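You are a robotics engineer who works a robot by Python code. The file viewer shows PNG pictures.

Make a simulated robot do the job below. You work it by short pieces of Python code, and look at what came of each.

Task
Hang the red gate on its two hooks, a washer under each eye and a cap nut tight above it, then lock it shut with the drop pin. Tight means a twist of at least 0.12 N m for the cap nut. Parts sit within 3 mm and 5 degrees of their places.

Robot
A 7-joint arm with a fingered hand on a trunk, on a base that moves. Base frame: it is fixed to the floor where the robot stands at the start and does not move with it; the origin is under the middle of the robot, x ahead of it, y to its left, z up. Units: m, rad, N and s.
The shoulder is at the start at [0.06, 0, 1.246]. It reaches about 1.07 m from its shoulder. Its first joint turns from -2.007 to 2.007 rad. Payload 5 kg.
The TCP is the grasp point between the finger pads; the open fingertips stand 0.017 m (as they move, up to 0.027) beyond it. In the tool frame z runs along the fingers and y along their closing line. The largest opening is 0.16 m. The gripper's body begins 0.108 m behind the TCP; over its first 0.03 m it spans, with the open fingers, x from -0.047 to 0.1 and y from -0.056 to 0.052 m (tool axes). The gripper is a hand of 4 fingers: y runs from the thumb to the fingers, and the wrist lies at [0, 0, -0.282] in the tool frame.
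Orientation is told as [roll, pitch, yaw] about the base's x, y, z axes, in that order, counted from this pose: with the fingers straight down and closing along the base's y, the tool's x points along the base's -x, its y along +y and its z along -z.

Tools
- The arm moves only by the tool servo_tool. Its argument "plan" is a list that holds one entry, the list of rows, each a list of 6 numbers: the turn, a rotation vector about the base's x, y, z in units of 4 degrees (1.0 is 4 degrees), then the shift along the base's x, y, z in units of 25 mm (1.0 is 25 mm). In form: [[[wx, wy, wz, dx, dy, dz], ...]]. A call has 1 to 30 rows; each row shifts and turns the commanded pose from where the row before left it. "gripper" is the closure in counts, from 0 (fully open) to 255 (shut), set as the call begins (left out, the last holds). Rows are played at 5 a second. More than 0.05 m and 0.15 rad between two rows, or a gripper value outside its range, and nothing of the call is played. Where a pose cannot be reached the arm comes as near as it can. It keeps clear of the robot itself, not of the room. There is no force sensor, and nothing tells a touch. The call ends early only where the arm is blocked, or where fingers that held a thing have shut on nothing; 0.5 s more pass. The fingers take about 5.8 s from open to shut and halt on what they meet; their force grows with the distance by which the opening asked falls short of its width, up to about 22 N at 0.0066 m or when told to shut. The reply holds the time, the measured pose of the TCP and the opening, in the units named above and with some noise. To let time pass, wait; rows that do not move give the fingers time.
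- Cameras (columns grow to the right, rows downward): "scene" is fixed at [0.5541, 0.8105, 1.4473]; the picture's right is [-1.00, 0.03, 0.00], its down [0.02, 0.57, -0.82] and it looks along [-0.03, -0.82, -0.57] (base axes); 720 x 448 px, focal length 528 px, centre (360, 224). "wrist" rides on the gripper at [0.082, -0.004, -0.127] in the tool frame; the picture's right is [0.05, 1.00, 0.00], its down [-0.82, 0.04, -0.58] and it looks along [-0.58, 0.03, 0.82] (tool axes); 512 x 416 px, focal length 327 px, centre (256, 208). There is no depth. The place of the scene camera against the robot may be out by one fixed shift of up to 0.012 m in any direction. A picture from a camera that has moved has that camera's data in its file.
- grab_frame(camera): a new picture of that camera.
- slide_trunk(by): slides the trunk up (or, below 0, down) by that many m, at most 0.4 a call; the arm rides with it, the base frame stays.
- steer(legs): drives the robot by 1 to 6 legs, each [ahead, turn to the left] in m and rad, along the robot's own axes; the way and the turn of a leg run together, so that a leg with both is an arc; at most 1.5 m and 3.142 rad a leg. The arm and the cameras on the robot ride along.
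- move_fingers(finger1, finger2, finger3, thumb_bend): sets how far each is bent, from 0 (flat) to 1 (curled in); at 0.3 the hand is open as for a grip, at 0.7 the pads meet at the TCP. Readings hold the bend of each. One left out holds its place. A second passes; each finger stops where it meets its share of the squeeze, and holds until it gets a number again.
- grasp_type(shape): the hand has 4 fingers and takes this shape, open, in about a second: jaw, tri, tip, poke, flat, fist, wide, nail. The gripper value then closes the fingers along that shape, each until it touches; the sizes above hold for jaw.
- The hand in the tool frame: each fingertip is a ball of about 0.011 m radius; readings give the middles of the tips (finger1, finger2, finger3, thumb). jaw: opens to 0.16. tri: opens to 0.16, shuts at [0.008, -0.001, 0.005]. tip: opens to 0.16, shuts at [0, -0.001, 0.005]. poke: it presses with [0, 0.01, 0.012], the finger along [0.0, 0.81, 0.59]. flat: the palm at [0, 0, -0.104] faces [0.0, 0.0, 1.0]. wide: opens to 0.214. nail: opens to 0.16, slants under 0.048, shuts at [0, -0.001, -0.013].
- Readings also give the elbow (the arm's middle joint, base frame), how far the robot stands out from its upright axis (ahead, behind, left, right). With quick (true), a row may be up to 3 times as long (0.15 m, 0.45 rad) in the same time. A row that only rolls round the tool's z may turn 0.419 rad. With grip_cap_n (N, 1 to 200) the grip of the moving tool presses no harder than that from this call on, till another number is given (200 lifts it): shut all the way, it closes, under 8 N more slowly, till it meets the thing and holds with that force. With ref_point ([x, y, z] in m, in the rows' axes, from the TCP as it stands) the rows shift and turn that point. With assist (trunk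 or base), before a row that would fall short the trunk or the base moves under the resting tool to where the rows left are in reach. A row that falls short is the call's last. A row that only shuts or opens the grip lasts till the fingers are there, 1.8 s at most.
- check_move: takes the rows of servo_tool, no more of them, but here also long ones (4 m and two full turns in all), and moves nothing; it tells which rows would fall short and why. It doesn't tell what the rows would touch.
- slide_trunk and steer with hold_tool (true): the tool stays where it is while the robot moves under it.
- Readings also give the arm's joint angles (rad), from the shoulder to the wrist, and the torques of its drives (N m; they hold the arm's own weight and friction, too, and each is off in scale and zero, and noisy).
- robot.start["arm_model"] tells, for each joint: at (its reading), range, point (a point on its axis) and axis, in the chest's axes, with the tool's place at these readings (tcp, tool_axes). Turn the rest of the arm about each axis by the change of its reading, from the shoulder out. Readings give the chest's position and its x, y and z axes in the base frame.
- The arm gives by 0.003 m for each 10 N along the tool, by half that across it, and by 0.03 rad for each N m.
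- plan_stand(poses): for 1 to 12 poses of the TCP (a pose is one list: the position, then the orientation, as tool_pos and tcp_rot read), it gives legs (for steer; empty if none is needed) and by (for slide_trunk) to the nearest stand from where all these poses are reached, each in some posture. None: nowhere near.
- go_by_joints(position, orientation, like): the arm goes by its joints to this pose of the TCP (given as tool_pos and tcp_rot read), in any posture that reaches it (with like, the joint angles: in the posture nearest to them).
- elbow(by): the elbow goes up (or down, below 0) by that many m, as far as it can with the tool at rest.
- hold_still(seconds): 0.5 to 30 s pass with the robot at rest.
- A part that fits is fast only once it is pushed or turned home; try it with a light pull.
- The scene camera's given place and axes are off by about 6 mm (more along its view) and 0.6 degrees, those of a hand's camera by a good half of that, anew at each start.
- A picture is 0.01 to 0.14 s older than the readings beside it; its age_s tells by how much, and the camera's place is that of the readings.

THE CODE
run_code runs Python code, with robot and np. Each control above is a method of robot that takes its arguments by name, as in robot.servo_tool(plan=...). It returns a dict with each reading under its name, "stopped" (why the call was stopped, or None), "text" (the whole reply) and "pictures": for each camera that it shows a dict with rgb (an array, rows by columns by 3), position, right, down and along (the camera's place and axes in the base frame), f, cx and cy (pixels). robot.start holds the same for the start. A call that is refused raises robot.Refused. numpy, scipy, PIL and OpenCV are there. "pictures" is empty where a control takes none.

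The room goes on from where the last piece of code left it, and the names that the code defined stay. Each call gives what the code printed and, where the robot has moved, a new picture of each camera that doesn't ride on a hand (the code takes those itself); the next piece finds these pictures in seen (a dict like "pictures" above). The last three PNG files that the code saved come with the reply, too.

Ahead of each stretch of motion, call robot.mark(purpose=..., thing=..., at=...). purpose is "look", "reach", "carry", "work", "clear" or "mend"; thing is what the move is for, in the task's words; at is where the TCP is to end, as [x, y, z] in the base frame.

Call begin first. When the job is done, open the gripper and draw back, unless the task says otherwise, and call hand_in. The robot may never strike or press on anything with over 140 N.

Request:
begin()

```text
The code runs in /workdir/runs/start0.
t: 0.0
tool_pos: [0.5104, -0.1884, 1.2051]
tcp_rot: [-0.001, -0.001, 0.0]
grip_width: 0.1598
shape: jaw
bend: [0.3, 0.3, 0.3, 0.3]
fingertips: [[0.0303, 0.0898, 0.0063], [0.0001, 0.0899, 0.0064], [-0.0304, 0.09, 0.0069], [0.0, -0.0924, 0.0038]]
joint angles: [0.208, 0.206, -0.213, 1.806, -0.33, 1.339, -2.382]
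joint torques: [-0.13, -17.79, -0.47, -10.22, -0.04, 0.01, -0.2]
elbow: [0.1718, -0.0324, 1.6174]
trunk travel left (down, up): [-0.855, 0.135]
robot x, y, heading: [0.0027, -0.0006, -0.0]
stands out: [0.578, 0.302, 0.345, 0.345]
chest position: [0.0012, 0.0004, 1.2451]
chest axes: [[1.0, 0.0, 0.0], [0.0, 1.0, 0.0], [0.0, 0.0, 1.0]]
at 0 s; pictures: scene
```

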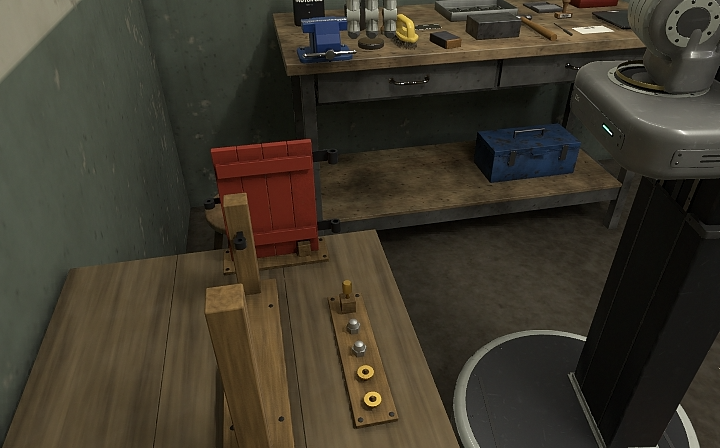

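```python
import numpy as np, cv2
from PIL import Image
print(robot.start.keys())
for k,v in robot.start.items():
    if k not in('pictures',): print(k,v)
s=robot.grab_frame(camera='scene'); w=robot.grab_frame(camera='wrist')
S0=s['pictures']['scene']; W0=w['pictures']['wrist']
for P in (S0,W0): print({k:v for k,v in P.items() if k!='rgb'})
def save(P,name,box=None,sc=2):
    im=Image.fromarray(np.asarray(P['rgb']).astype(np.uint8))
    if box: im=im.crop(box)
    im=im.resize((int(im.width*sc),int(im.height*sc)),Image.BICUBIC); im.save(name)
save(S0,'s.png',(170,120,430,448),4); save(W0,'w.png',None,2)
```

```text
dict_keys(['stopped', 'text', 't', 'tool_pos', 'tcp_rot', 'grip_width', 'shape', 'bend', 'fingertips', 'joint angles', 'joint torques', 'elbow', 'trunk travel left (down, up)', 'robot x, y, heading', 'stands out', 'chest position', 'chest axes', 'pictures', 'arm_model'])
stopped None
text t: 0.0
tool_pos: [0.5104, -0.1884, 1.2051]
tcp_rot: [-0.001, -0.001, 0.0]
grip_width: 0.1598
shape: jaw
bend: [0.3, 0.3, 0.3, 0.3]
fingertips: [[0.0303, 0.0898, 0.0063], [0.0001, 0.0899, 0.0064], [-0.0304, 0.09, 0.0069], [0.0, -0.0924, 0.0038]]
joint angles: [0.208, 0.206, -0.213, 1.806, -0.33, 1.339, -2.382]
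joint torques: [-0.13, -17.79, -0.47, -10.22, -0.04, 0.01, -0.2]
elbow: [0.1718, -0.0324, 1.6174]
trunk travel left (down, up): [-0.855, 0.135]
robot x, y, heading: [0.0027, -0.0006, -0.0]
stands out: [0.578, 0.302, 0.345, 0.345]
chest position: [0.0012, 0.0004, 1.2451]
chest axes: [[1.0, 0.0, 0.0], [0.0, 1.0, 0.0], [0.0, 0.0, 1.0]]
t 0.0
tool_pos [0.5104, -0.1884, 1.2051]
tcp_rot [-0.001, -0.001, 0.0]
grip_width 0.1598
shape jaw
bend [0.3, 0.3, 0.3, 0.3]
fingertips [[0.0303, 0.0898, 0.0063], [0.0001, 0.0899, 0.0064], [-0.0304, 0.09, 0.0069], [0.0, -0.0924, 0.0038]]
joint angles [0.208, 0.206, -0.213, 1.806, -0.33, 1.339, -2.382]
joint torques [-0.13, -17.79, -0.47, -10.22, -0.04, 0.01, -0.2]
elbow [0.1718, -0.0324, 1.6174]
trunk travel left (down, up) [-0.855, 0.135]
robot x, y, heading [0.0027, -0.0006, -0.0]
stands out [0.578, 0.302, 0.345, 0.345]
chest position [0.0012, 0.0004, 1.2451]
chest axes [[1.0, 0.0, 0.0], [0.0, 1.0, 0.0], [0.0, 0.0, 1.0]]
arm_model {'at': [0.20682, 0.20543, -0.21241, 1.80711, -0.32917, 1.33814, -2.3822], 'range': [[-1.95477, 1.95477], [-0.31416, 2.70526], [-2.56563, 2.56563], [0.03491, 2.56563], [-2.86234, 2.86234], [-2.86234, 2.86234], [-3.00197, 3.00197]], 'point': [[0.06, 0.0, -0.0999], [0.0599, 0.0, 0.0001], [0.0831, -0.0049, 0.1137], [0.1725, -0.0322, 0.3709], [0.2918, -0.0856, 0.3535], [0.5115, -0.1876, 0.2404], [0.5115, -0.1876, 0.1704]], 'axis': [[0.0, 0.0, -1.0], [0.2054, 0.9787, 0.0], [0.1996, -0.0419, 0.979], [0.4028, 0.9143, -0.043], [0.8217, -0.3819, -0.423], [0.6282, 0.596, -0.5001], [0.0001, 0.0, -1.0]], 'slides': [False, False, False, False, False, False, False], 'tcp': [0.5115, -0.1876, -0.0413], 'tool_axes': [[-1.0, 0.0002, -0.0001], [0.0002, 1.0, 0.0], [0.0001, 0.0, -1.0]]}
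{'position': array([0.5541, 0.8105, 1.4473]), 'right': array([-0.9995,  0.0318,  0.    ]), 'down': array([ 0.0182,  0.5711, -0.8207]), 'along': array([-0.0261, -0.8203, -0.5714]), 'f': 527.7, 'cx': 360.0, 'cy': 224.0, 'age_s': 0.091}
{'position': array([ 0.4293, -0.1922,  1.3326]), 'right': array([-5.270e-02,  9.986e-01,  4.000e-04]), 'down': array([0.815 , 0.0428, 0.578 ]), 'along': array([ 0.5771,  0.0309, -0.8161]), 'f': 326.9, 'cx': 256.0, 'cy': 208.0, 'age_s': 0.022}
at 0 s; pictures: s.png, w.png
```

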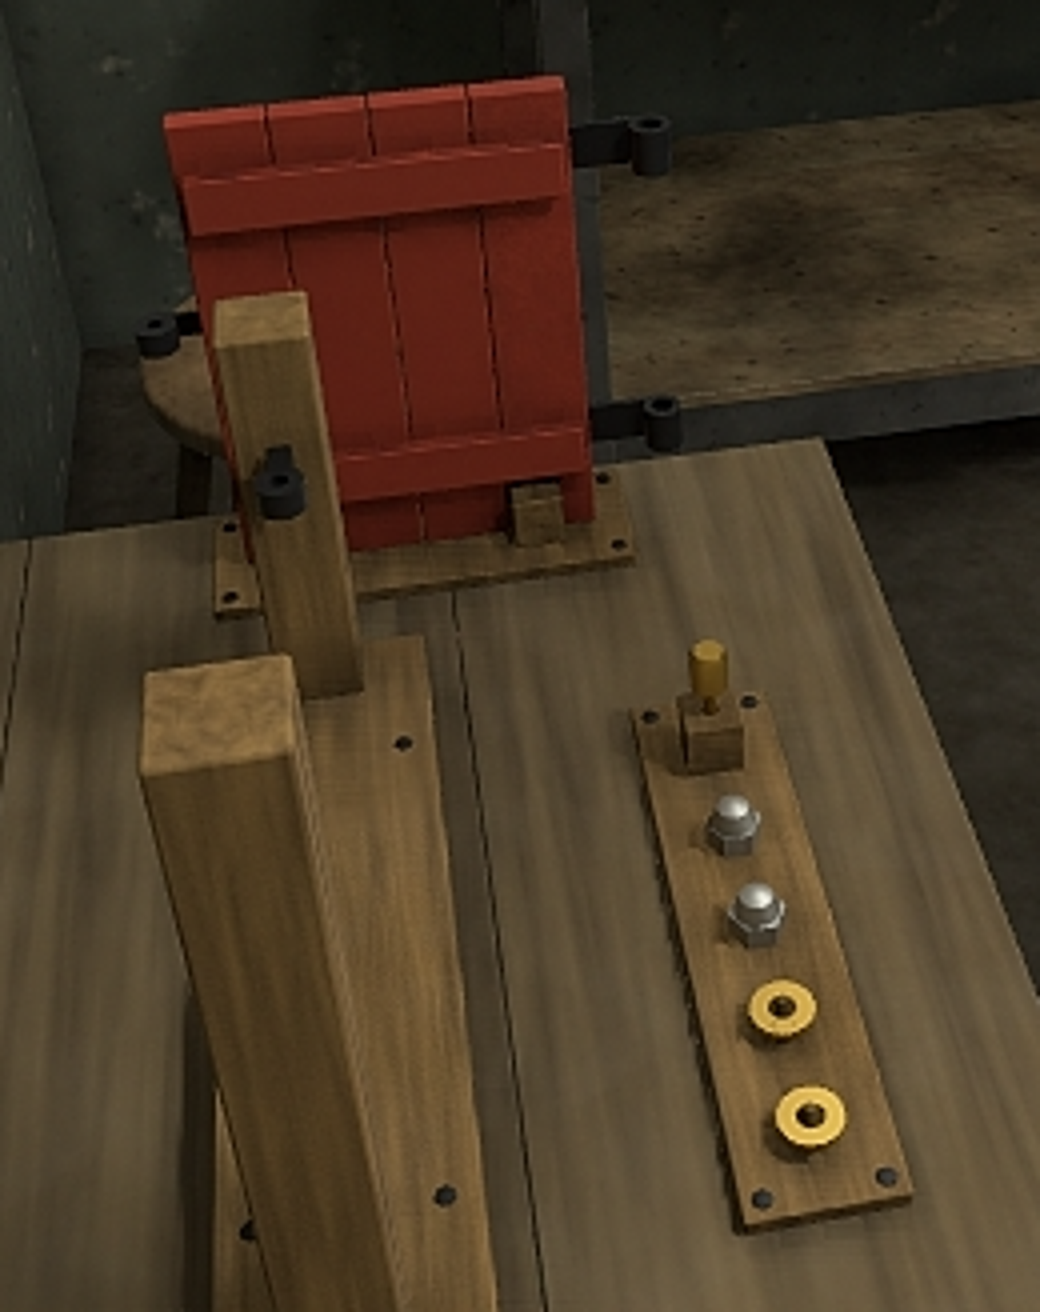

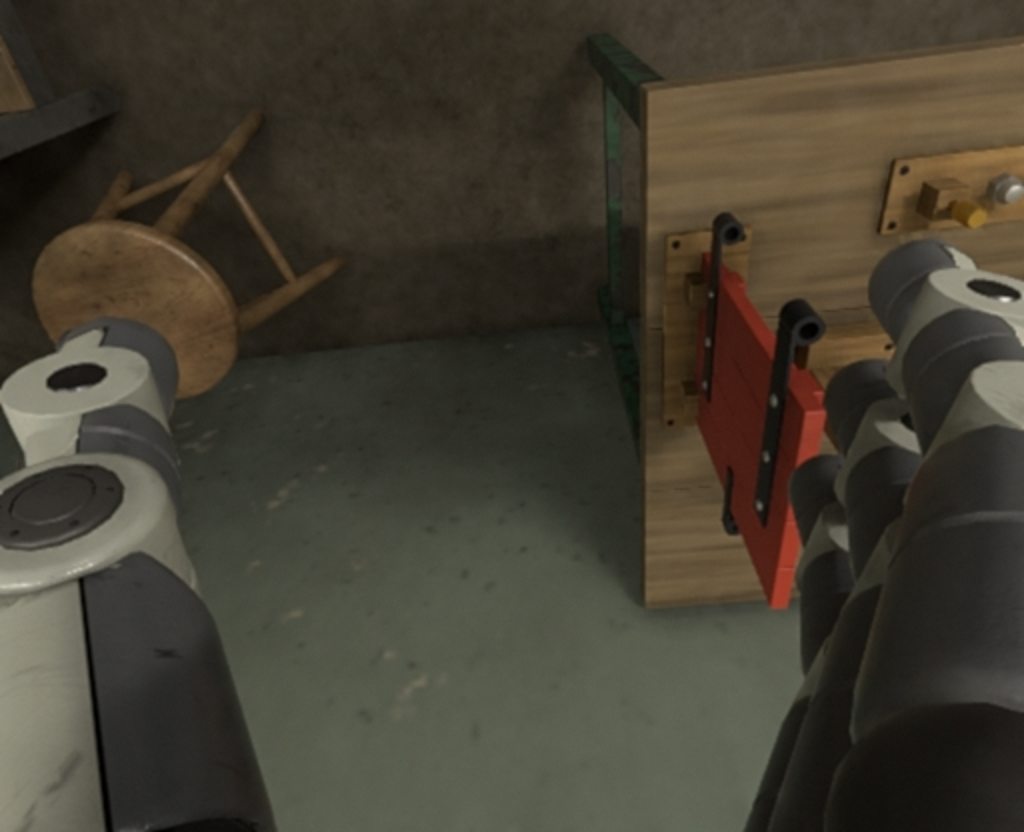

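```python
from scipy.spatial.transform import Rotation as Rot
np.set_printoptions(precision=4,suppress=True,linewidth=150)
def ray(P,u,v):
    d=np.array(P['along'])+np.array(P['right'])*(u-P['cx'])/P['f']+np.array(P['down'])*(v-P['cy'])/P['f']
    return np.array(P['position']),d/np.linalg.norm(d)
def tri(obs):
    A=np.zeros((3,3));b=np.zeros(3);rs=[]
    for P,u,v in obs:
        o,d=ray(P,u,v);M=np.eye(3)-np.outer(d,d);A+=M;b+=M@o;rs.append((o,M))
    x=np.linalg.solve(A,b)
    return x,np.array([np.linalg.norm(M@(x-o)) for o,M in rs])
def onz(P,u,v,z):
    o,d=ray(P,u,v);return o+d*(z-o[2])/d[2]
def proj(P,x):
    d=np.asarray(x)-P['position'];z=d@P['along']
    return np.stack([P['cx']+P['f']*(d@P['right'])/z,P['cy']+P['f']*(d@P['down'])/z],-1)
sc=lambda u,v:(S0,170+u/4,120+v/4)
wc=lambda u,v:(W0,u/2,v/2)
for n,a,b in [('eye top',(650,123),(810,328)),('eye bot',(661,404),(733,233)),('pin top',(708,652),(977,218)),('nut',(733,806),(1012,189)),('screw',(749,702),(904,169)),('screw',(650,717),(891,226)),('table corner',(822,437),(645,88)),('stand screw',(603,479),(676,244)),('gate top corner',(563,78),(805,409)),('gate far top',(165,116),(770,603))]:
    print(n,*tri([sc(*a),wc(*b)]))
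save(S0,'s.png',(180,270,330,448),6)
```

```text
eye top [ 0.5789 -0.0264  1.0239] [0.0033 0.0033]
eye bot [ 0.5794 -0.0251  0.875 ] [0.0046 0.0046]
pin top [0.5602 0.1484 0.8693] [0.0058 0.0058]
nut [0.5505 0.1957 0.8272] [0.005 0.005]
screw [0.5428 0.117  0.8119] [0.006 0.006]
screw [0.5867 0.1243 0.8116] [0.0064 0.0064]
table corner [ 0.4985 -0.0904  0.8068] [0.0057 0.0057]
stand screw [ 0.6108 -0.0473  0.8149] [0.0051 0.0051]
gate top corner [ 0.6154 -0.0262  1.0465] [0.003 0.003]
gate far top [0.7792 0.0018 1.0437] [0.0004 0.0004]
at 0 s; pictures: s.png
```

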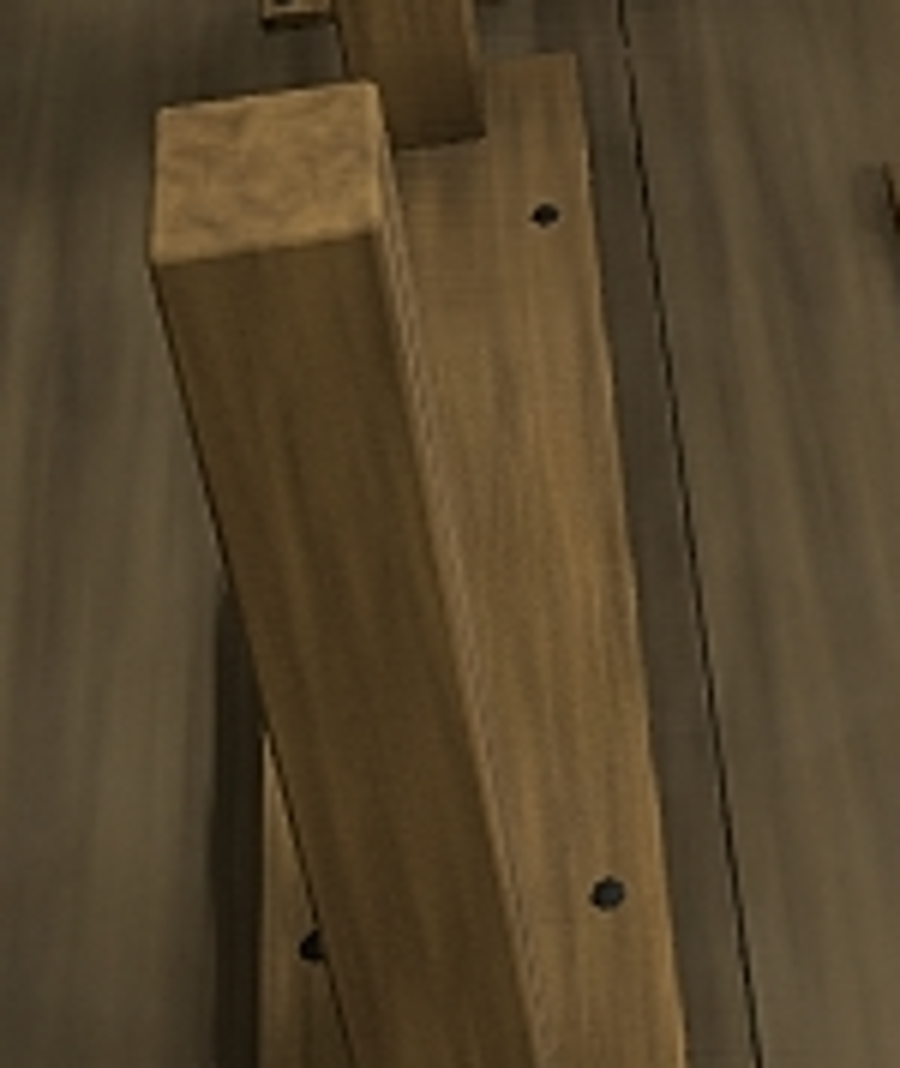

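```python
for n,a,z in [('w1',(811,1114),.825),('w2',(782,1006),.825),('n1',(756,895),.835),('n2',(733,806),.835),('scr',(886,1177),.81),('scr',(762,1198),.81),('bscr',(404,743),.812),('bscr',(445,1195),.812),('bscr',(250,1230),.812),('latch post base corner',(362,690),.812),('base corner',(422,636),.812)]:
    print(n,onz(*sc(*a),z))
for z in (0.98,1.0,1.02,1.04):
    print(z,[onz(*sc(*a),z) for a in [(309,333),(217,343),(305,292)]])
for z in (.92,.94,.96): print(z,onz(*sc(281,481),z))
for z in (1.04,1.06,1.08,1.1,1.12):
    print(z,[onz(*sc(*a),z) for a in [(290,755),(141,775),(290,656)]])
```

```text
w1 [0.5214 0.3448 0.825 ]
w2 [0.5297 0.2974 0.825 ]
n1 [0.5379 0.2522 0.835 ]
n2 [0.5457 0.2048 0.835 ]
scr [0.4959 0.3604 0.81  ]
scr [0.5393 0.3674 0.81  ]
bscr [0.6862 0.14   0.812 ]
bscr [0.6484 0.3641 0.812 ]
bscr [0.7132 0.3756 0.812 ]
latch post base corner [0.7085 0.1056 0.812 ]
base corner [0.6855 0.0699 0.812 ]
0.98 [array([0.716 , 0.0741, 0.98  ]), array([0.7524, 0.0805, 0.98  ]), array([0.7223, 0.0417, 0.98  ])]
1.0 [array([0.709 , 0.1057, 1.    ]), array([0.7439, 0.1118, 1.    ]), array([0.7151, 0.0746, 1.    ])]
1.02 [array([0.7021, 0.1372, 1.02  ]), array([0.7354, 0.143 , 1.02  ]), array([0.7079, 0.1075, 1.02  ])]
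1.04 [array([0.6952, 0.1687, 1.04  ]), array([0.7269, 0.1743, 1.04  ]), array([0.7007, 0.1404, 1.04  ])]
0.92 [0.732  0.0947 0.92  ]
0.94 [0.7252 0.1219 0.94  ]
0.96 [0.7185 0.149  0.96  ]
1.04 [array([0.6696, 0.3844, 1.04  ]), array([0.7088, 0.3909, 1.04  ]), array([0.6757, 0.3433, 1.04  ])]
1.06 [array([0.6639, 0.4053, 1.06  ]), array([0.7012, 0.4115, 1.06  ]), array([0.6698, 0.3663, 1.06  ])]
1.08 [array([0.6582, 0.4262, 1.08  ]), array([0.6936, 0.4321, 1.08  ]), array([0.6638, 0.3892, 1.08  ])]
1.1 [array([0.6526, 0.4472, 1.1   ]), array([0.686 , 0.4527, 1.1   ]), array([0.6578, 0.4121, 1.1   ])]
1.12 [array([0.6469, 0.4681, 1.12  ]), array([0.6784, 0.4733, 1.12  ]), array([0.6519, 0.4351, 1.12  ])]
at 0 s; pictures: none, as the robot has not moved
```

```python
R0=np.diag([-1.,1,-1])
def Rof(rpy): return Rot.from_euler('xyz',rpy).as_matrix()@R0
def rpyof(R): return Rot.from_matrix(R@R0.T).as_euler('xyz')
class St: pass
st=St(); st.p=np.array([0.511,-0.188,1.205]); st.R=Rof([0,0,0]); st.last=robot.start
PICS={'W0':W0}; W0['r']=robot.start
def rows_to(wps,step=0.03,rstep=0.1,p=None,R=None):
    p=st.p.copy() if p is None else p; R=st.R.copy() if R is None else R; rows=[]
    for w in wps:
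        q=np.array(w[0],float); Q=w[1] if len(w)>1 and w[1] is not None else R
        s=w[2] if len(w)>2 else step
        rv=Rot.from_matrix(Q@R.T).as_rotvec()
        n=int(max(1,np.ceil(np.linalg.norm(q-p)/s-1e-6),np.ceil(np.linalg.norm(rv)/rstep-1e-6)))
        rows+=[list(np.degrees(rv)/4/n)+list((q-p)/0.025/n)]*n
        p,R=q,Q
    return [[float(a) for a in r] for r in rows],p,R
def show(r):
    print('t',r['t'],'stopped',r['stopped'],'pos',r['tool_pos'],'err mm',(np.array(r['tool_pos'])-st.p)*1000,'rot',r['tcp_rot'],'rerr deg',np.degrees(Rot.from_matrix(Rof(r['tcp_rot'])@st.R.T).as_rotvec()).round(2),'w',r['grip_width'])
    print('  q',r['joint angles'],'tau',r['joint torques'],'chest',r['chest position'])
def go(wps,step=0.03,rstep=0.1,quiet=False,**kw):
    rows,p,R=rows_to(wps,step,rstep)
    assert len(rows)<=30,len(rows)
    r=robot.servo_tool(plan=[rows],**kw); st.p,st.R=p,R; st.last=r
    if not quiet: show(r)
    if r['stopped']: print(r['text'])
    return r
def chk(wps,step=0.1,rstep=0.4,p=None,R=None):
    rows,_,_=rows_to(wps,step,rstep,p,R); r=robot.check_move(plan=[rows]); print(r['text']); return r
def snap(name,cam='wrist',n=4):
    rs=[robot.grab_frame(camera=cam) for i in range(n)]
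    P=dict(rs[-1]['pictures'][cam])
    P['rgb']=np.mean([np.asarray(r['pictures'][cam]['rgb'],float) for r in rs],0)
    for k in('position','right','down','along'): P[k]=np.mean([r['pictures'][cam][k] for r in rs],0)
    P['r']=st.last; P['cmd']=(st.p.copy(),st.R.copy()); P['rs']=[{k:v for k,v in r.items() if k!='pictures'} for r in rs]
    PICS[name]=P; return P
S0=snap('S0','scene',8); W0=snap('W0')
print(W0['rs'][0])
robot.mark(purpose='reach',thing='washer',at=[0.521,0.345,0.83])
r=go([([0.51,0.12,1.15],)],step=0.035)
print(r['text'])
W1=snap('W1'); save(W1,'w.png',None,2.5)
```

```text
{'stopped': None, 'text': 'taken', 'taken': ''}
t 2.3 stopped None pos [0.5123, 0.1211, 1.1497] err mm [ 2.3  1.1 -0.3] rot [-0.004, 0.0, -0.001] rerr deg [-0.23  0.   -0.06] w 0.1598
  q [-0.209, 0.209, 0.063, 1.95, -0.335, 1.155, -1.604] tau [-0.5, -17.96, -0.4, -10.19, 0.03, -0.1, -0.19] chest [0.0011, 0.0004, 1.2451]
t: 2.3
tool_pos: [0.5123, 0.1211, 1.1497]
tcp_rot: [-0.004, 0.0, -0.001]
grip_width: 0.1598
shape: jaw
bend: [0.3, 0.3, 0.3, 0.3]
fingertips: [[0.0298, 0.0899, 0.0063], [0.0004, 0.0904, 0.0055], [-0.0303, 0.0909, 0.0068], [0.0, -0.0924, 0.0038]]
joint angles: [-0.209, 0.209, 0.063, 1.95, -0.335, 1.155, -1.604]
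joint torques: [-0.5, -17.96, -0.4, -10.19, 0.03, -0.1, -0.19]
elbow: [0.1745, 0.0268, 1.6172]
joints allow a turn about the tool's z of: [6.283, -1.396]
trunk travel left (down, up): [-0.855, 0.135]
robot x, y, heading: [0.0027, -0.0006, -0.0]
stands out: [0.569, 0.302, 0.345, 0.345]
chest position: [0.0011, 0.0004, 1.2451]
chest axes: [[1.0, 0.0, 0.0], [0.0, 1.0, 0.0], [0.0, 0.0, 1.0]]
at 2 s; pictures: scene, w.png
```

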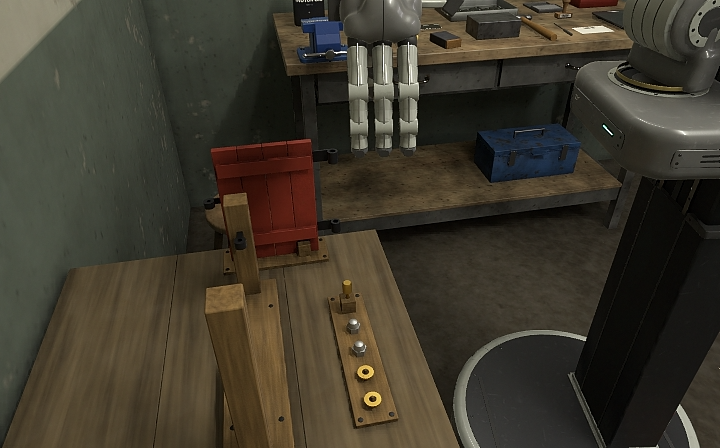

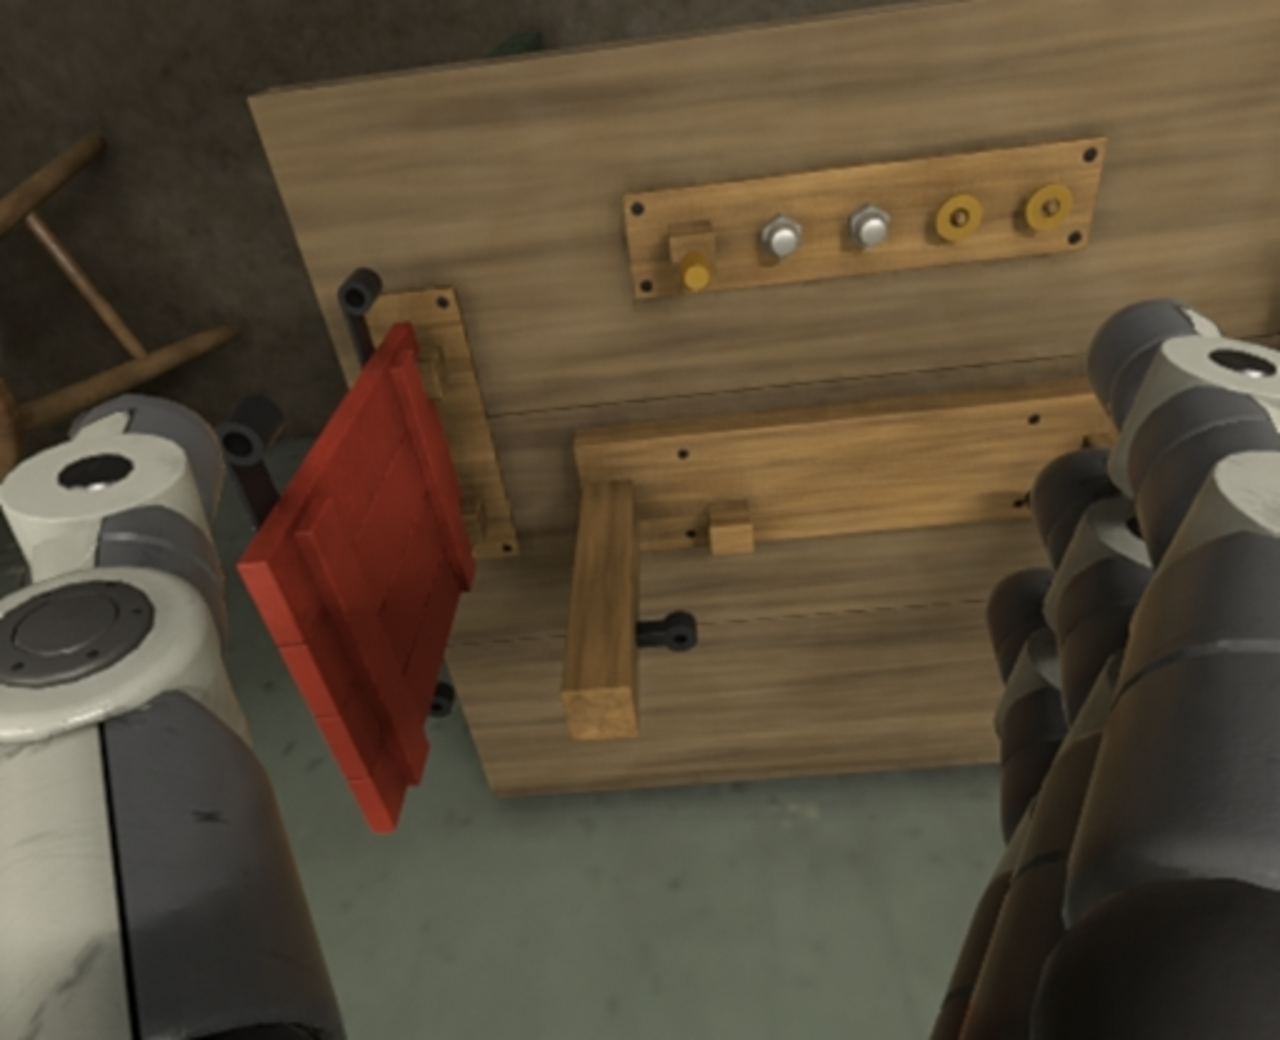

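```python
r=go([([0.505,0.28,1.06],)],step=0.035)
W2=snap('W2'); save(W2,'w.png',None,2.5); S2=snap('S2','scene')
```

```text
t 4.0 stopped None pos [0.5043, 0.2799, 1.0598] err mm [-0.7 -0.1 -0.2] rot [-0.004, 0.002, -0.001] rerr deg [-0.23  0.11 -0.06] w 0.1598
  q [-0.449, 0.468, 0.141, 1.84, -0.351, 0.984, -1.199] tau [0.28, -23.05, 1.3, -9.59, -0.02, -0.1, -0.2] chest [0.0011, 0.0004, 1.2451]
at 4 s; pictures: scene, w.png
```

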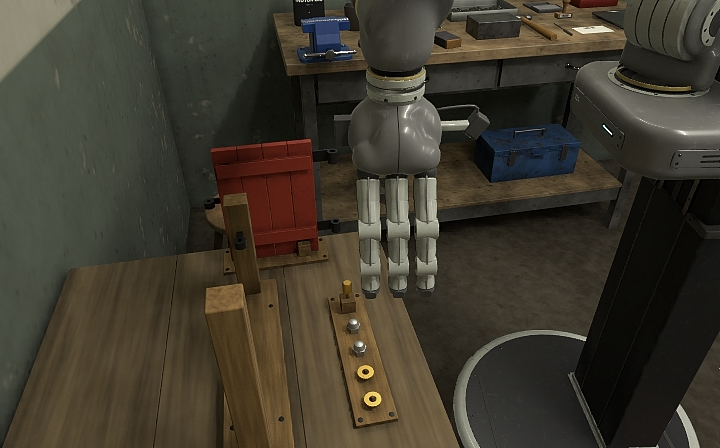

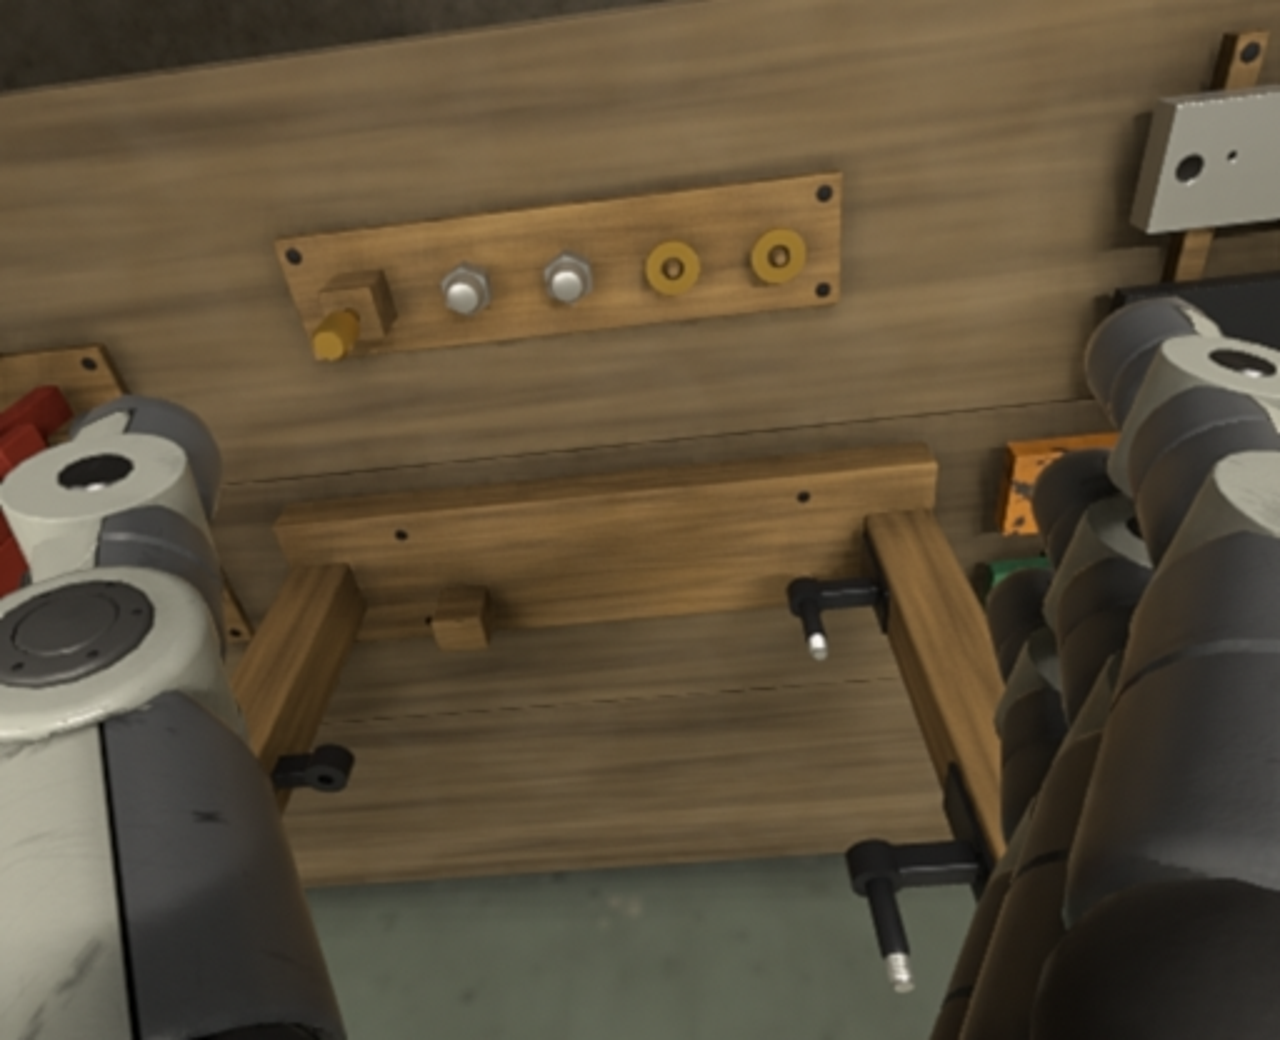

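```python
def zoom(items,name,sc=8,cols=3,gamma=0.7,grid=10):
    tiles=[]
    for it in items:
        P,(u,v),h=it[:3]; hw,hh=(h,h) if np.isscalar(h) else h
        u0,v0=int(round(u-hw)),int(round(v-hh))
        a=255*(np.clip(np.asarray(P['rgb'],float),0,255)/255)**gamma
        im=Image.fromarray(a.astype(np.uint8)).crop((u0,v0,u0+2*hw,v0+2*hh)).resize((2*hw*sc,2*hh*sc),Image.BICUBIC)
        t=np.array(im).copy()
        for x in range((u0//grid+1)*grid,u0+2*hw,grid):
            cv2.line(t,((x-u0)*sc,0),((x-u0)*sc,8),(0,255,255),1); cv2.putText(t,str(x),((x-u0)*sc-12,20),0,0.4,(0,255,255),1)
            for y in range((v0//grid+1)*grid,v0+2*hh,grid): cv2.circle(t,((x-u0)*sc,(y-v0)*sc),1,(0,255,255),-1)
        for y in range((v0//grid+1)*grid,v0+2*hh,grid):
            cv2.line(t,(0,(y-v0)*sc),(8,(y-v0)*sc),(0,255,255),1); cv2.putText(t,str(y),(10,(y-v0)*sc+4),0,0.4,(0,255,255),1)
        if len(it)>3:
            for X in it[3]:
                q=(np.atleast_2d(proj(P,X))-[u0,v0])*sc
                if len(q)==1: cv2.drawMarker(t,tuple(int(round(z)) for z in q[0]),(255,0,255),0,9,1)
                else:
                    for z in q: cv2.circle(t,(int(round(z[0])),int(round(z[1]))),1,(0,255,0),-1)
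        tiles.append(t)
    H=max(t.shape[0] for t in tiles);W=max(t.shape[1] for t in tiles);cols=min(cols,len(tiles))
    out=np.zeros((H*((len(tiles)+cols-1)//cols),W*cols,3),np.uint8)
    for i,t in enumerate(tiles): out[i//cols*H:i//cols*H+t.shape[0],i%cols*W:i%cols*W+t.shape[1]]=t
    Image.fromarray(out).save(name)
zoom([(W2,(335,245),35),(W2,(365,360),45),(W2,(290,105),40),(W2,(207,114),40)],'z.png',7,2)
zoom([(S0,(368,386),30),(S0,(357,337),25),(S0,(347,297),25),(W1,(400,85),32)],'z2.png',10,2)
```

```text
at 4 s; pictures: z.png, z2.png
```

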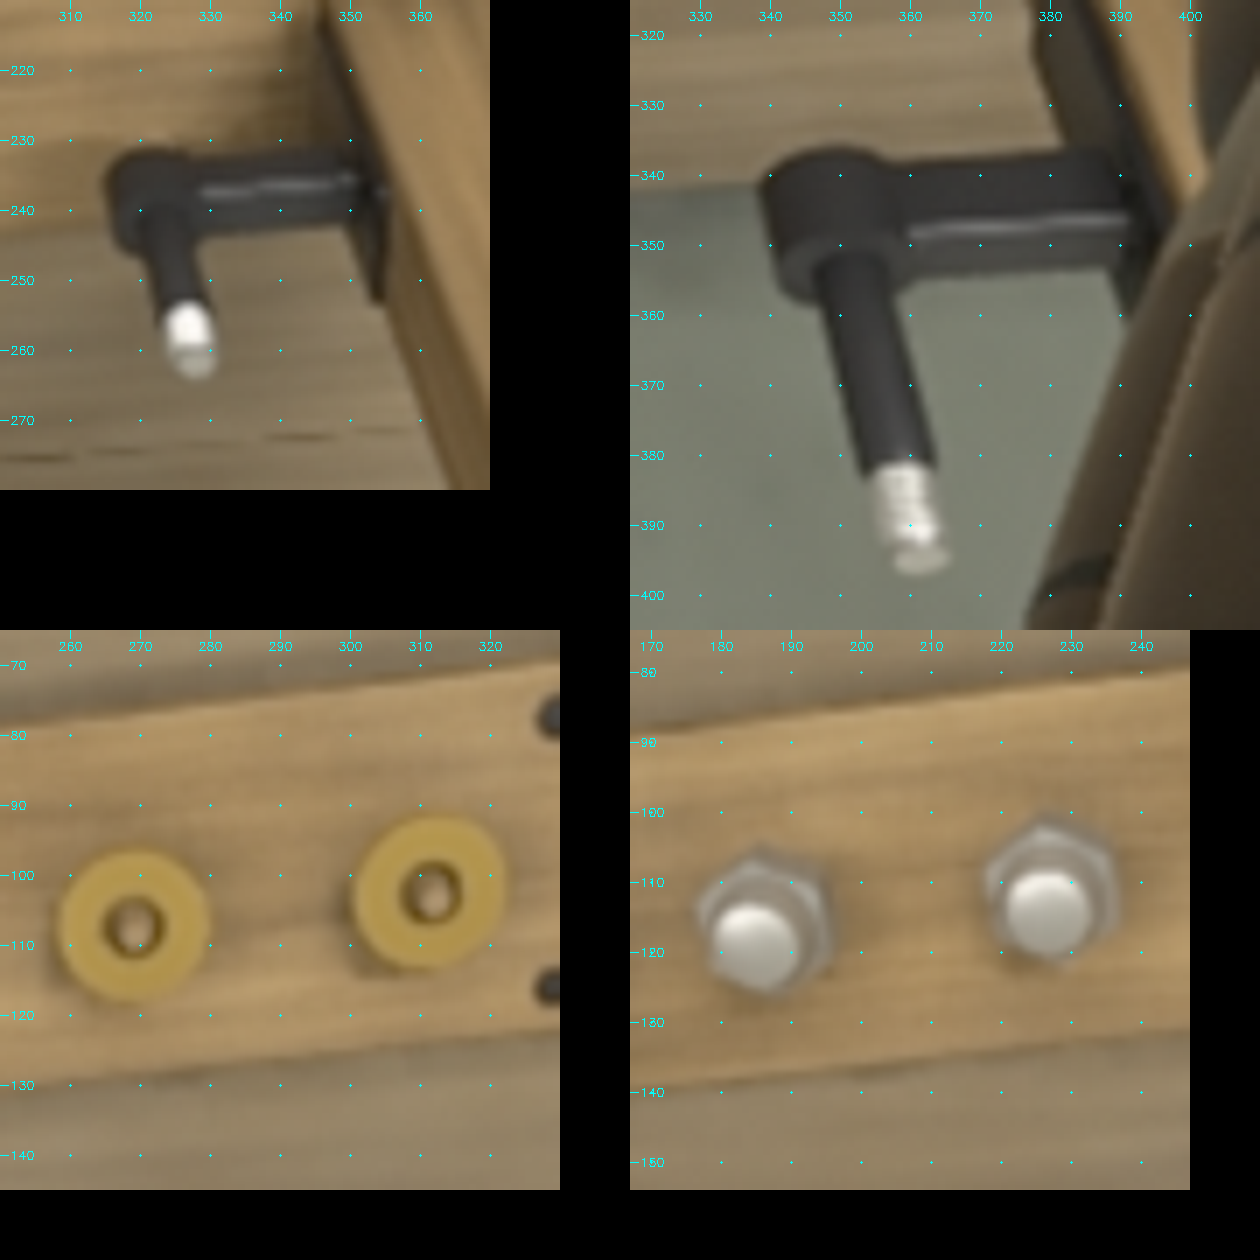

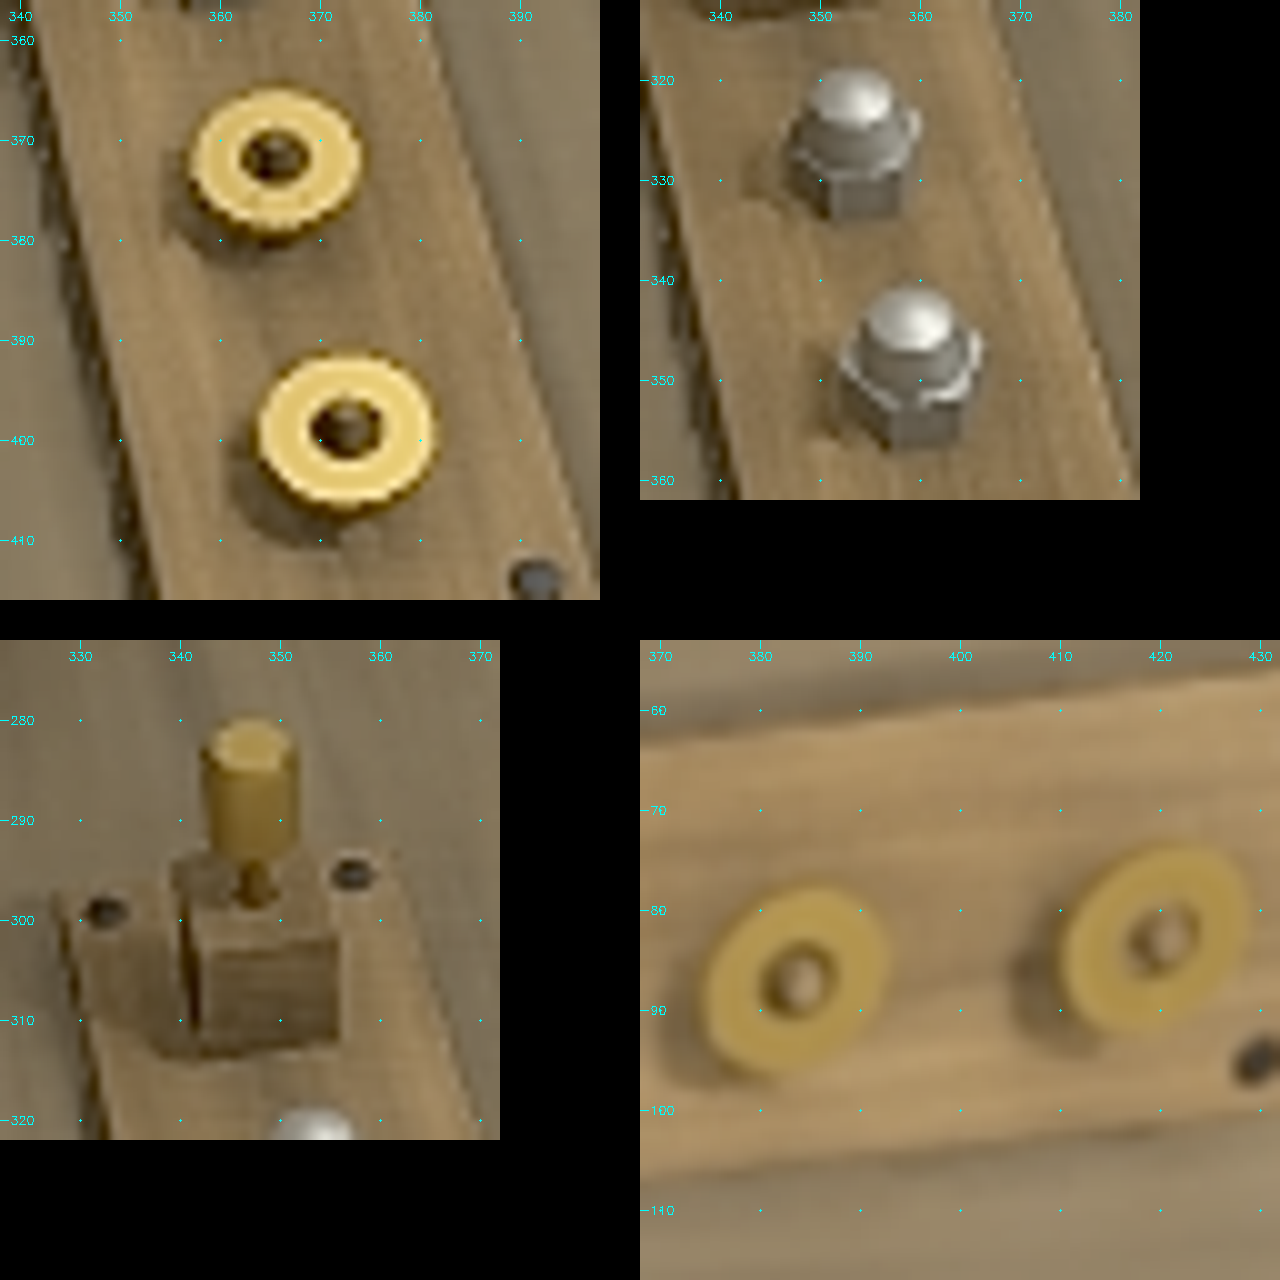

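```python
for i in range(3):
    p=robot.grab_frame(camera='wrist')['pictures']['wrist']; print(p['position'],p['along'],p['right'])
print(st.last['pictures'].keys())
def blob(P,u,v,h=4):
    g=np.asarray(P['rgb'],float)[...,0]
    for k in range(3):
        u0,v0=int(round(u))-h,int(round(v))-h
        t=g[v0:v0+2*h,u0:u0+2*h]; bg=np.median(np.r_[t[0],t[-1],t[:,0],t[:,-1]]); lo=t.min()
        w=np.clip((bg-t)/(bg-lo)-0.25,0,0.5)
        yy,xx=np.mgrid[0:2*h,0:2*h]; u=u0+0.5+(w*xx).sum()/w.sum(); v=v0+0.5+(w*yy).sum()/w.sum()
    return u,v
OBS={}
def add(n,pic,u,v,b=0):
    if b: u,v=blob(PICS[pic],u,v,b)
    OBS.setdefault(n,{})[pic]=(u,v)
s4=lambda u,v:(170+u/4,120+v/4)
for n,a in dict(pA=(749,702),pB=(650,717),pC=(886,1177),pD=(762,1198),bA=(404,743),bC=(445,1195),gA=(603,479),gB=(619,544),gC=(231,596),gD=(230,527)).items(): add(n,'S0',*s4(*a),4)
for n,a in dict(pA=(904,169),pB=(891,226),gA=(676,244),gD=(671,422)).items(): add(n,'W0',a[0]/2,a[1]/2,4)
for n,a in dict(pA=(637,208),pB=(646,286),pC=(1090,154),pD=(1074,237),bA=(683,454),bC=(1034,419),gB=(442,302),gC=(507,548),bB=(691,534)).items(): add(n,'W1',a[0]/2.5,a[1]/2.5,4)
for n,a in dict(pA=(293,256),pC=(824,193),pD=(823,290),bA=(401,535),bC=(803,496),gB=(89,364),gC=(235,633)).items(): add(n,'W2',a[0]/2.5,a[1]/2.5,5 if n[0]=='p' else 4)
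add('w1','S0',372.7,398.9);add('w2','S0',365.6,371.9);add('w1','W1',420.2,83.0);add('w2','W1',384,87.2);add('w1','W2',311.6,102.6);add('w2','W2',269.1,107.4)
add('pin','S0',346.9,282.6);add('pin','W1',695/2.5,276/2.5);add('pin','W2',329/2.5,345/2.5);add('pin','W0',488.5,109)
add('n1','S0',359.2,343.7);add('n2','S0',353.3,321.6);add('n1','W2',226.7,114.6);add('n2','W2',184.8,119.2);add('n1','W1',872/2.5,233/2.5);add('n2','W1',784/2.5,242/2.5)
from scipy.optimize import least_squares
def corr(P,dr,dt,local=True):
    C=np.stack([P['right'],P['down'],P['along']],1); U,_,V=np.linalg.svd(C);C=U@V
    C2=C@Rot.from_rotvec(dr).as_matrix()
    Q=dict(P);Q['position']=P['position']+C@dt;Q['right'],Q['down'],Q['along']=C2.T
    return Q
CAL={}
def BA(verbose=True,sp=0.0005,sr=0.0015):
    names=[n for n in OBS if len(OBS[n])>1]; pics=sorted({p for n in names for p in OBS[n] if p[0]=='W'})
    X0=np.array([tri([(PICS[p],*uv) for p,uv in OBS[n].items()])[0] for n in names])
    byp={p:([i for i,n in enumerate(names) if p in OBS[n]],np.array([OBS[n][p] for n in names if p in OBS[n]])) for p in pics+['S0']}
    def cams(x):
        c={'S0':corr(PICS['S0'],x[0:3],x[3:6])}
        for i,p in enumerate(pics): e=x[12+6*i:18+6*i]; c[p]=corr(PICS[p],x[6:9]+e[:3],x[9:12]+e[3:])
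        return c
    k=12+6*len(pics)
    def f(x):
        c=cams(x);X=x[k:].reshape(-1,3)
        r=[((proj(c[p],X[ii])-uv)/0.3).ravel() for p,(ii,uv) in byp.items()]
        r+=[x[0:3]/0.01,x[3:6]/0.01,(x[6:9]-CAL.get('prior',np.zeros(6))[:3])/CAL.get('psr',0.005),(x[9:12]-CAL.get('prior',np.zeros(6))[3:])/CAL.get('pst',0.003),(x[12:k].reshape(-1,6)/np.array([sr]*3+[sp]*3)).ravel()]
        for g in 'pbg':
            z=np.array([X[i,2] for i,n in enumerate(names) if n[0]==g and n[1] in 'ABCD']); r.append((z-z.mean())/0.0002)
        if 'extra' in CAL: r+=CAL['extra'](c,dict(zip(names,X)),x)
        return np.concatenate(r)
    s=least_squares(f,np.r_[np.zeros(k),X0.ravel()],loss='soft_l1',x_scale=0.001)
    x=s.x; CAL['x']=x[:12];CAL['cams']=cams(x);CAL['X']=dict(zip(names,x[k:].reshape(-1,3)))
    sd=np.sqrt(np.diag(np.linalg.inv(s.jac.T@s.jac)))
    print('cost',s.cost,'n',len(s.fun)-len(x),'scene',x[:6],'wrist',x[6:12],'sd',sd[6:12])
    if verbose:
        for i,p in enumerate(pics): print(p,x[12+6*i:18+6*i])
        for i,n in enumerate(names): print(n,CAL['X'][n],sd[k+3*i:k+3*i+3],'maxres',max(np.abs(proj(CAL['cams'][p],CAL['X'][n])-uv).max() for p,uv in OBS[n].items()).round(2))
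def cam(name):
    if name in CAL['cams']: return CAL['cams'][name]
    x=CAL['x']; return corr(PICS[name],x[0:3],x[3:6]) if name[0]=='S' else corr(PICS[name],x[6:9],x[9:12])
BA()
```

```text
[0.4236 0.2763 1.1879] [ 0.576   0.0276 -0.8169] [-0.0517  0.9987 -0.0027]
[0.4236 0.2763 1.1879] [ 0.576   0.0276 -0.8169] [-0.0517  0.9987 -0.0027]
[0.4236 0.2763 1.1879] [ 0.576   0.0276 -0.8169] [-0.0517  0.9987 -0.0027]
dict_keys([])
cost 24.73031725114339 n 55 scene [-0.0054 -0.0059  0.0124 -0.0059  0.0009  0.0036] wrist [ 0.0005  0.0028  0.0009  0.0003 -0.0002 -0.0004] sd [0.0035 0.0028 0.0026 0.0029 0.0029 0.0029]
W0 [ 0.      0.0004  0.0011  0.0001  0.0001 -0.0001]
W1 [ 0.0002 -0.0011 -0.0024 -0.0002 -0.0002  0.0003]
W2 [-0.0002  0.0008  0.0005  0.0002  0.0001 -0.0002]
pA [0.5502 0.123  0.808 ] [0.0034 0.0032 0.0034] maxres 0.28
pB [0.5941 0.1308 0.8079] [0.0035 0.0032 0.0034] maxres 0.72
pC [0.5096 0.3638 0.808 ] [0.0033 0.0032 0.0034] maxres 0.11
pD [0.553  0.3711 0.808 ] [0.0034 0.0032 0.0034] maxres 0.12
bA [0.6955 0.1599 0.8258] [0.0035 0.0033 0.0035] maxres 0.22
bC [0.6591 0.3768 0.8257] [0.0035 0.0033 0.0035] maxres 0.17
gA [ 0.6186 -0.0434  0.8087] [0.0035 0.0033 0.0036] maxres 0.24
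gB [0.6096 0.0107 0.8087] [0.0035 0.0034 0.0036] maxres 1.95
gC [0.7909 0.0414 0.8087] [0.0038 0.0035 0.0036] maxres 2.25
gD [ 0.7994 -0.013   0.8087] [0.0038 0.0034 0.0036] maxres 0.24
w1 [0.5348 0.3459 0.8195] [0.0033 0.0032 0.0034] maxres 0.23
w2 [0.5427 0.2985 0.8195] [0.0033 0.0031 0.0035] maxres 0.23
pin [0.5669 0.1539 0.8663] [0.0033 0.0032 0.0034] maxres 0.39
n1 [0.5509 0.2506 0.8271] [0.0033 0.0031 0.0034] maxres 0.28
n2 [0.5585 0.2035 0.8273] [0.0033 0.0031 0.0034] maxres 0.1
at 4 s; pictures: none, as the robot has not moved
```

```python
X=CAL['X']; d=X['pC']-X['pA']+X['pD']-X['pB']+X['bC']-X['bA']; TH=np.arctan2(-d[0],d[1]); print(np.degrees(TH))
A=np.array([np.cos(TH),np.sin(TH),0]);B=np.array([-np.sin(TH),np.cos(TH),0]);Z=np.array([0,0,1.]);F=np.stack([A,B,Z],1)
bB=onz(cam('W1'),*OBS['bB']['W1'],0.8258); bD=onz(cam('W1'),1021/2.5,503/2.5,0.8258);print(X['bA']@F,X['bC']@F,bB@F,bD@F)
a0=(X['bA']+bB)@A/2
def onpl(P,u,v,n,c):
    o,d=ray(P,u,v);return o+d*(c-o@n)/(d@n)
for n,uv in dict(lo_tip=(327.7,261.5),lo_thr=(326.6,256),lo_sh=(323.6,241),up_tip=(361.6,394.8),up_thr=(358.5,383.3),up_sh=(351,353.8),keeper=(326/2.5,779/2.5)).items():
    x=onpl(cam('W2'),*uv,A,a0);print(n,x,x@F)
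print('keeper',tri([(cam('W2'),326/2.5,779/2.5),(cam('W1'),680/2.5,637/2.5),(cam('S0'),*s4(281,481))]))
for n,uv in dict(hp1=(866,515),hp2=(931,510),lp1=(347,563),lp2=(294,567)).items():
    x=onz(cam('W2'),uv[0]/2.5,uv[1]/2.5,0.825);print(n,x,x@F)
for n,uv in dict(hp=(290,755),hp2=(290,656),lp=(309,333),lp2=(305,292)).items():
    x=onpl(cam('S0'),*s4(*uv),A,a0-0.018);print(n,x,x@F)
for n,o in dict(eye_top=[(cam('S0'),*s4(650,123)),(cam('W0'),405,164),(cam('W1'),238/2.5,443/2.5)],eye_bot=[(cam('S0'),*s4(661,404)),(cam('W0'),366.5,116.5),(cam('W1'),355/2.5,298/2.5)],latch=[(cam('S0'),*s4(154,325)),(cam('W1'),437/2.5,706/2.5)],c1=[(cam('S0'),*s4(564,89)),(cam('W1'),265/2.5,562/2.5)],c2=[(cam('S0'),*s4(166,129)),(cam('W1'),394/2.5,829/2.5)],c3=[(cam('S0'),*s4(563,77)),(cam('W1'),240/2.5,565/2.5)]).items():
    x,e=tri(o);print(n,x,x@F,e)
for n,uv in dict(plate=(1145,232),orange=(1005,533),green=(990,570)).items():
    x=onz(cam('W2'),uv[0]/2.5,uv[1]/2.5,0.82);print(n,x,x@F)
save(S2,'s.png',(300,0,520,320),4)
```

```text
9.612000821887657
[0.7125 0.0415 0.8258] [0.7128 0.2614 0.8257] [0.7764 0.0422 0.8258] [0.776  0.2624 0.8258]
lo_tip [0.6914 0.3756 0.9104] [0.7445 0.2549 0.9104]
lo_thr [0.6914 0.3759 0.9012] [0.7445 0.2552 0.9012]
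lo_sh [0.6912 0.3769 0.874 ] [0.7445 0.2562 0.874 ]
up_tip [0.6914 0.3756 1.0607] [0.7445 0.2549 1.0607]
up_thr [0.6915 0.3755 1.0516] [0.7445 0.2548 1.0516]
up_sh [0.6915 0.3755 1.0258] [0.7445 0.2548 1.0258]
keeper [0.7287 0.1554 0.9613] [0.7445 0.0316 0.9613]
keeper (array([0.7278, 0.1555, 0.9616]), array([0.0004, 0.0003, 0.0001]))
hp1 [0.6694 0.4127 0.825 ] [0.7289 0.2951 0.825 ]
hp2 [0.6643 0.4471 0.825 ] [0.7297 0.3298 0.825 ]
lp1 [0.7173 0.1269 0.825 ] [0.7284 0.0053 0.825 ]
lp2 [0.7218 0.0965 0.825 ] [ 0.7278 -0.0254  0.825 ]
hp [0.6597 0.4552 1.1057] [0.7265 0.3387 1.1057]
hp2 [0.6667 0.4138 1.0992] [0.7265 0.2967 1.0992]
lp [0.718  0.1108 0.9996] [ 0.7265 -0.0107  0.9996]
lp2 [0.7211 0.0926 1.0073] [ 0.7265 -0.0291  1.0073]
eye_top [ 0.5857 -0.0208  1.0186] [ 0.574  -0.1183  1.0186] [0.0005 0.0009 0.001 ]
eye_bot [ 0.5863 -0.0206  0.8693] [ 0.5747 -0.1182  0.8693] [0.0005 0.0006 0.0004]
latch [0.806  0.0174 0.9461] [ 0.7975 -0.1174  0.9461] [0.0005 0.0005]
c1 [ 0.6212 -0.0084  1.0431] [ 0.6111 -0.112   1.0431] [0.0006 0.0006]
c2 [0.7839 0.0186 1.0428] [ 0.7761 -0.1125  1.0428] [0.0001 0.0001]
c3 [ 0.6219 -0.017   1.0445] [ 0.6103 -0.1206  1.0445] [0.0006 0.0006]
plate [0.5155 0.5055 0.82  ] [0.5926 0.4123 0.82  ]
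orange [0.6809 0.4947 0.82  ] [0.7539 0.374  0.82  ]
green [0.7074 0.4942 0.82  ] [0.78   0.3692 0.82  ]
at 4 s; pictures: s.png
```

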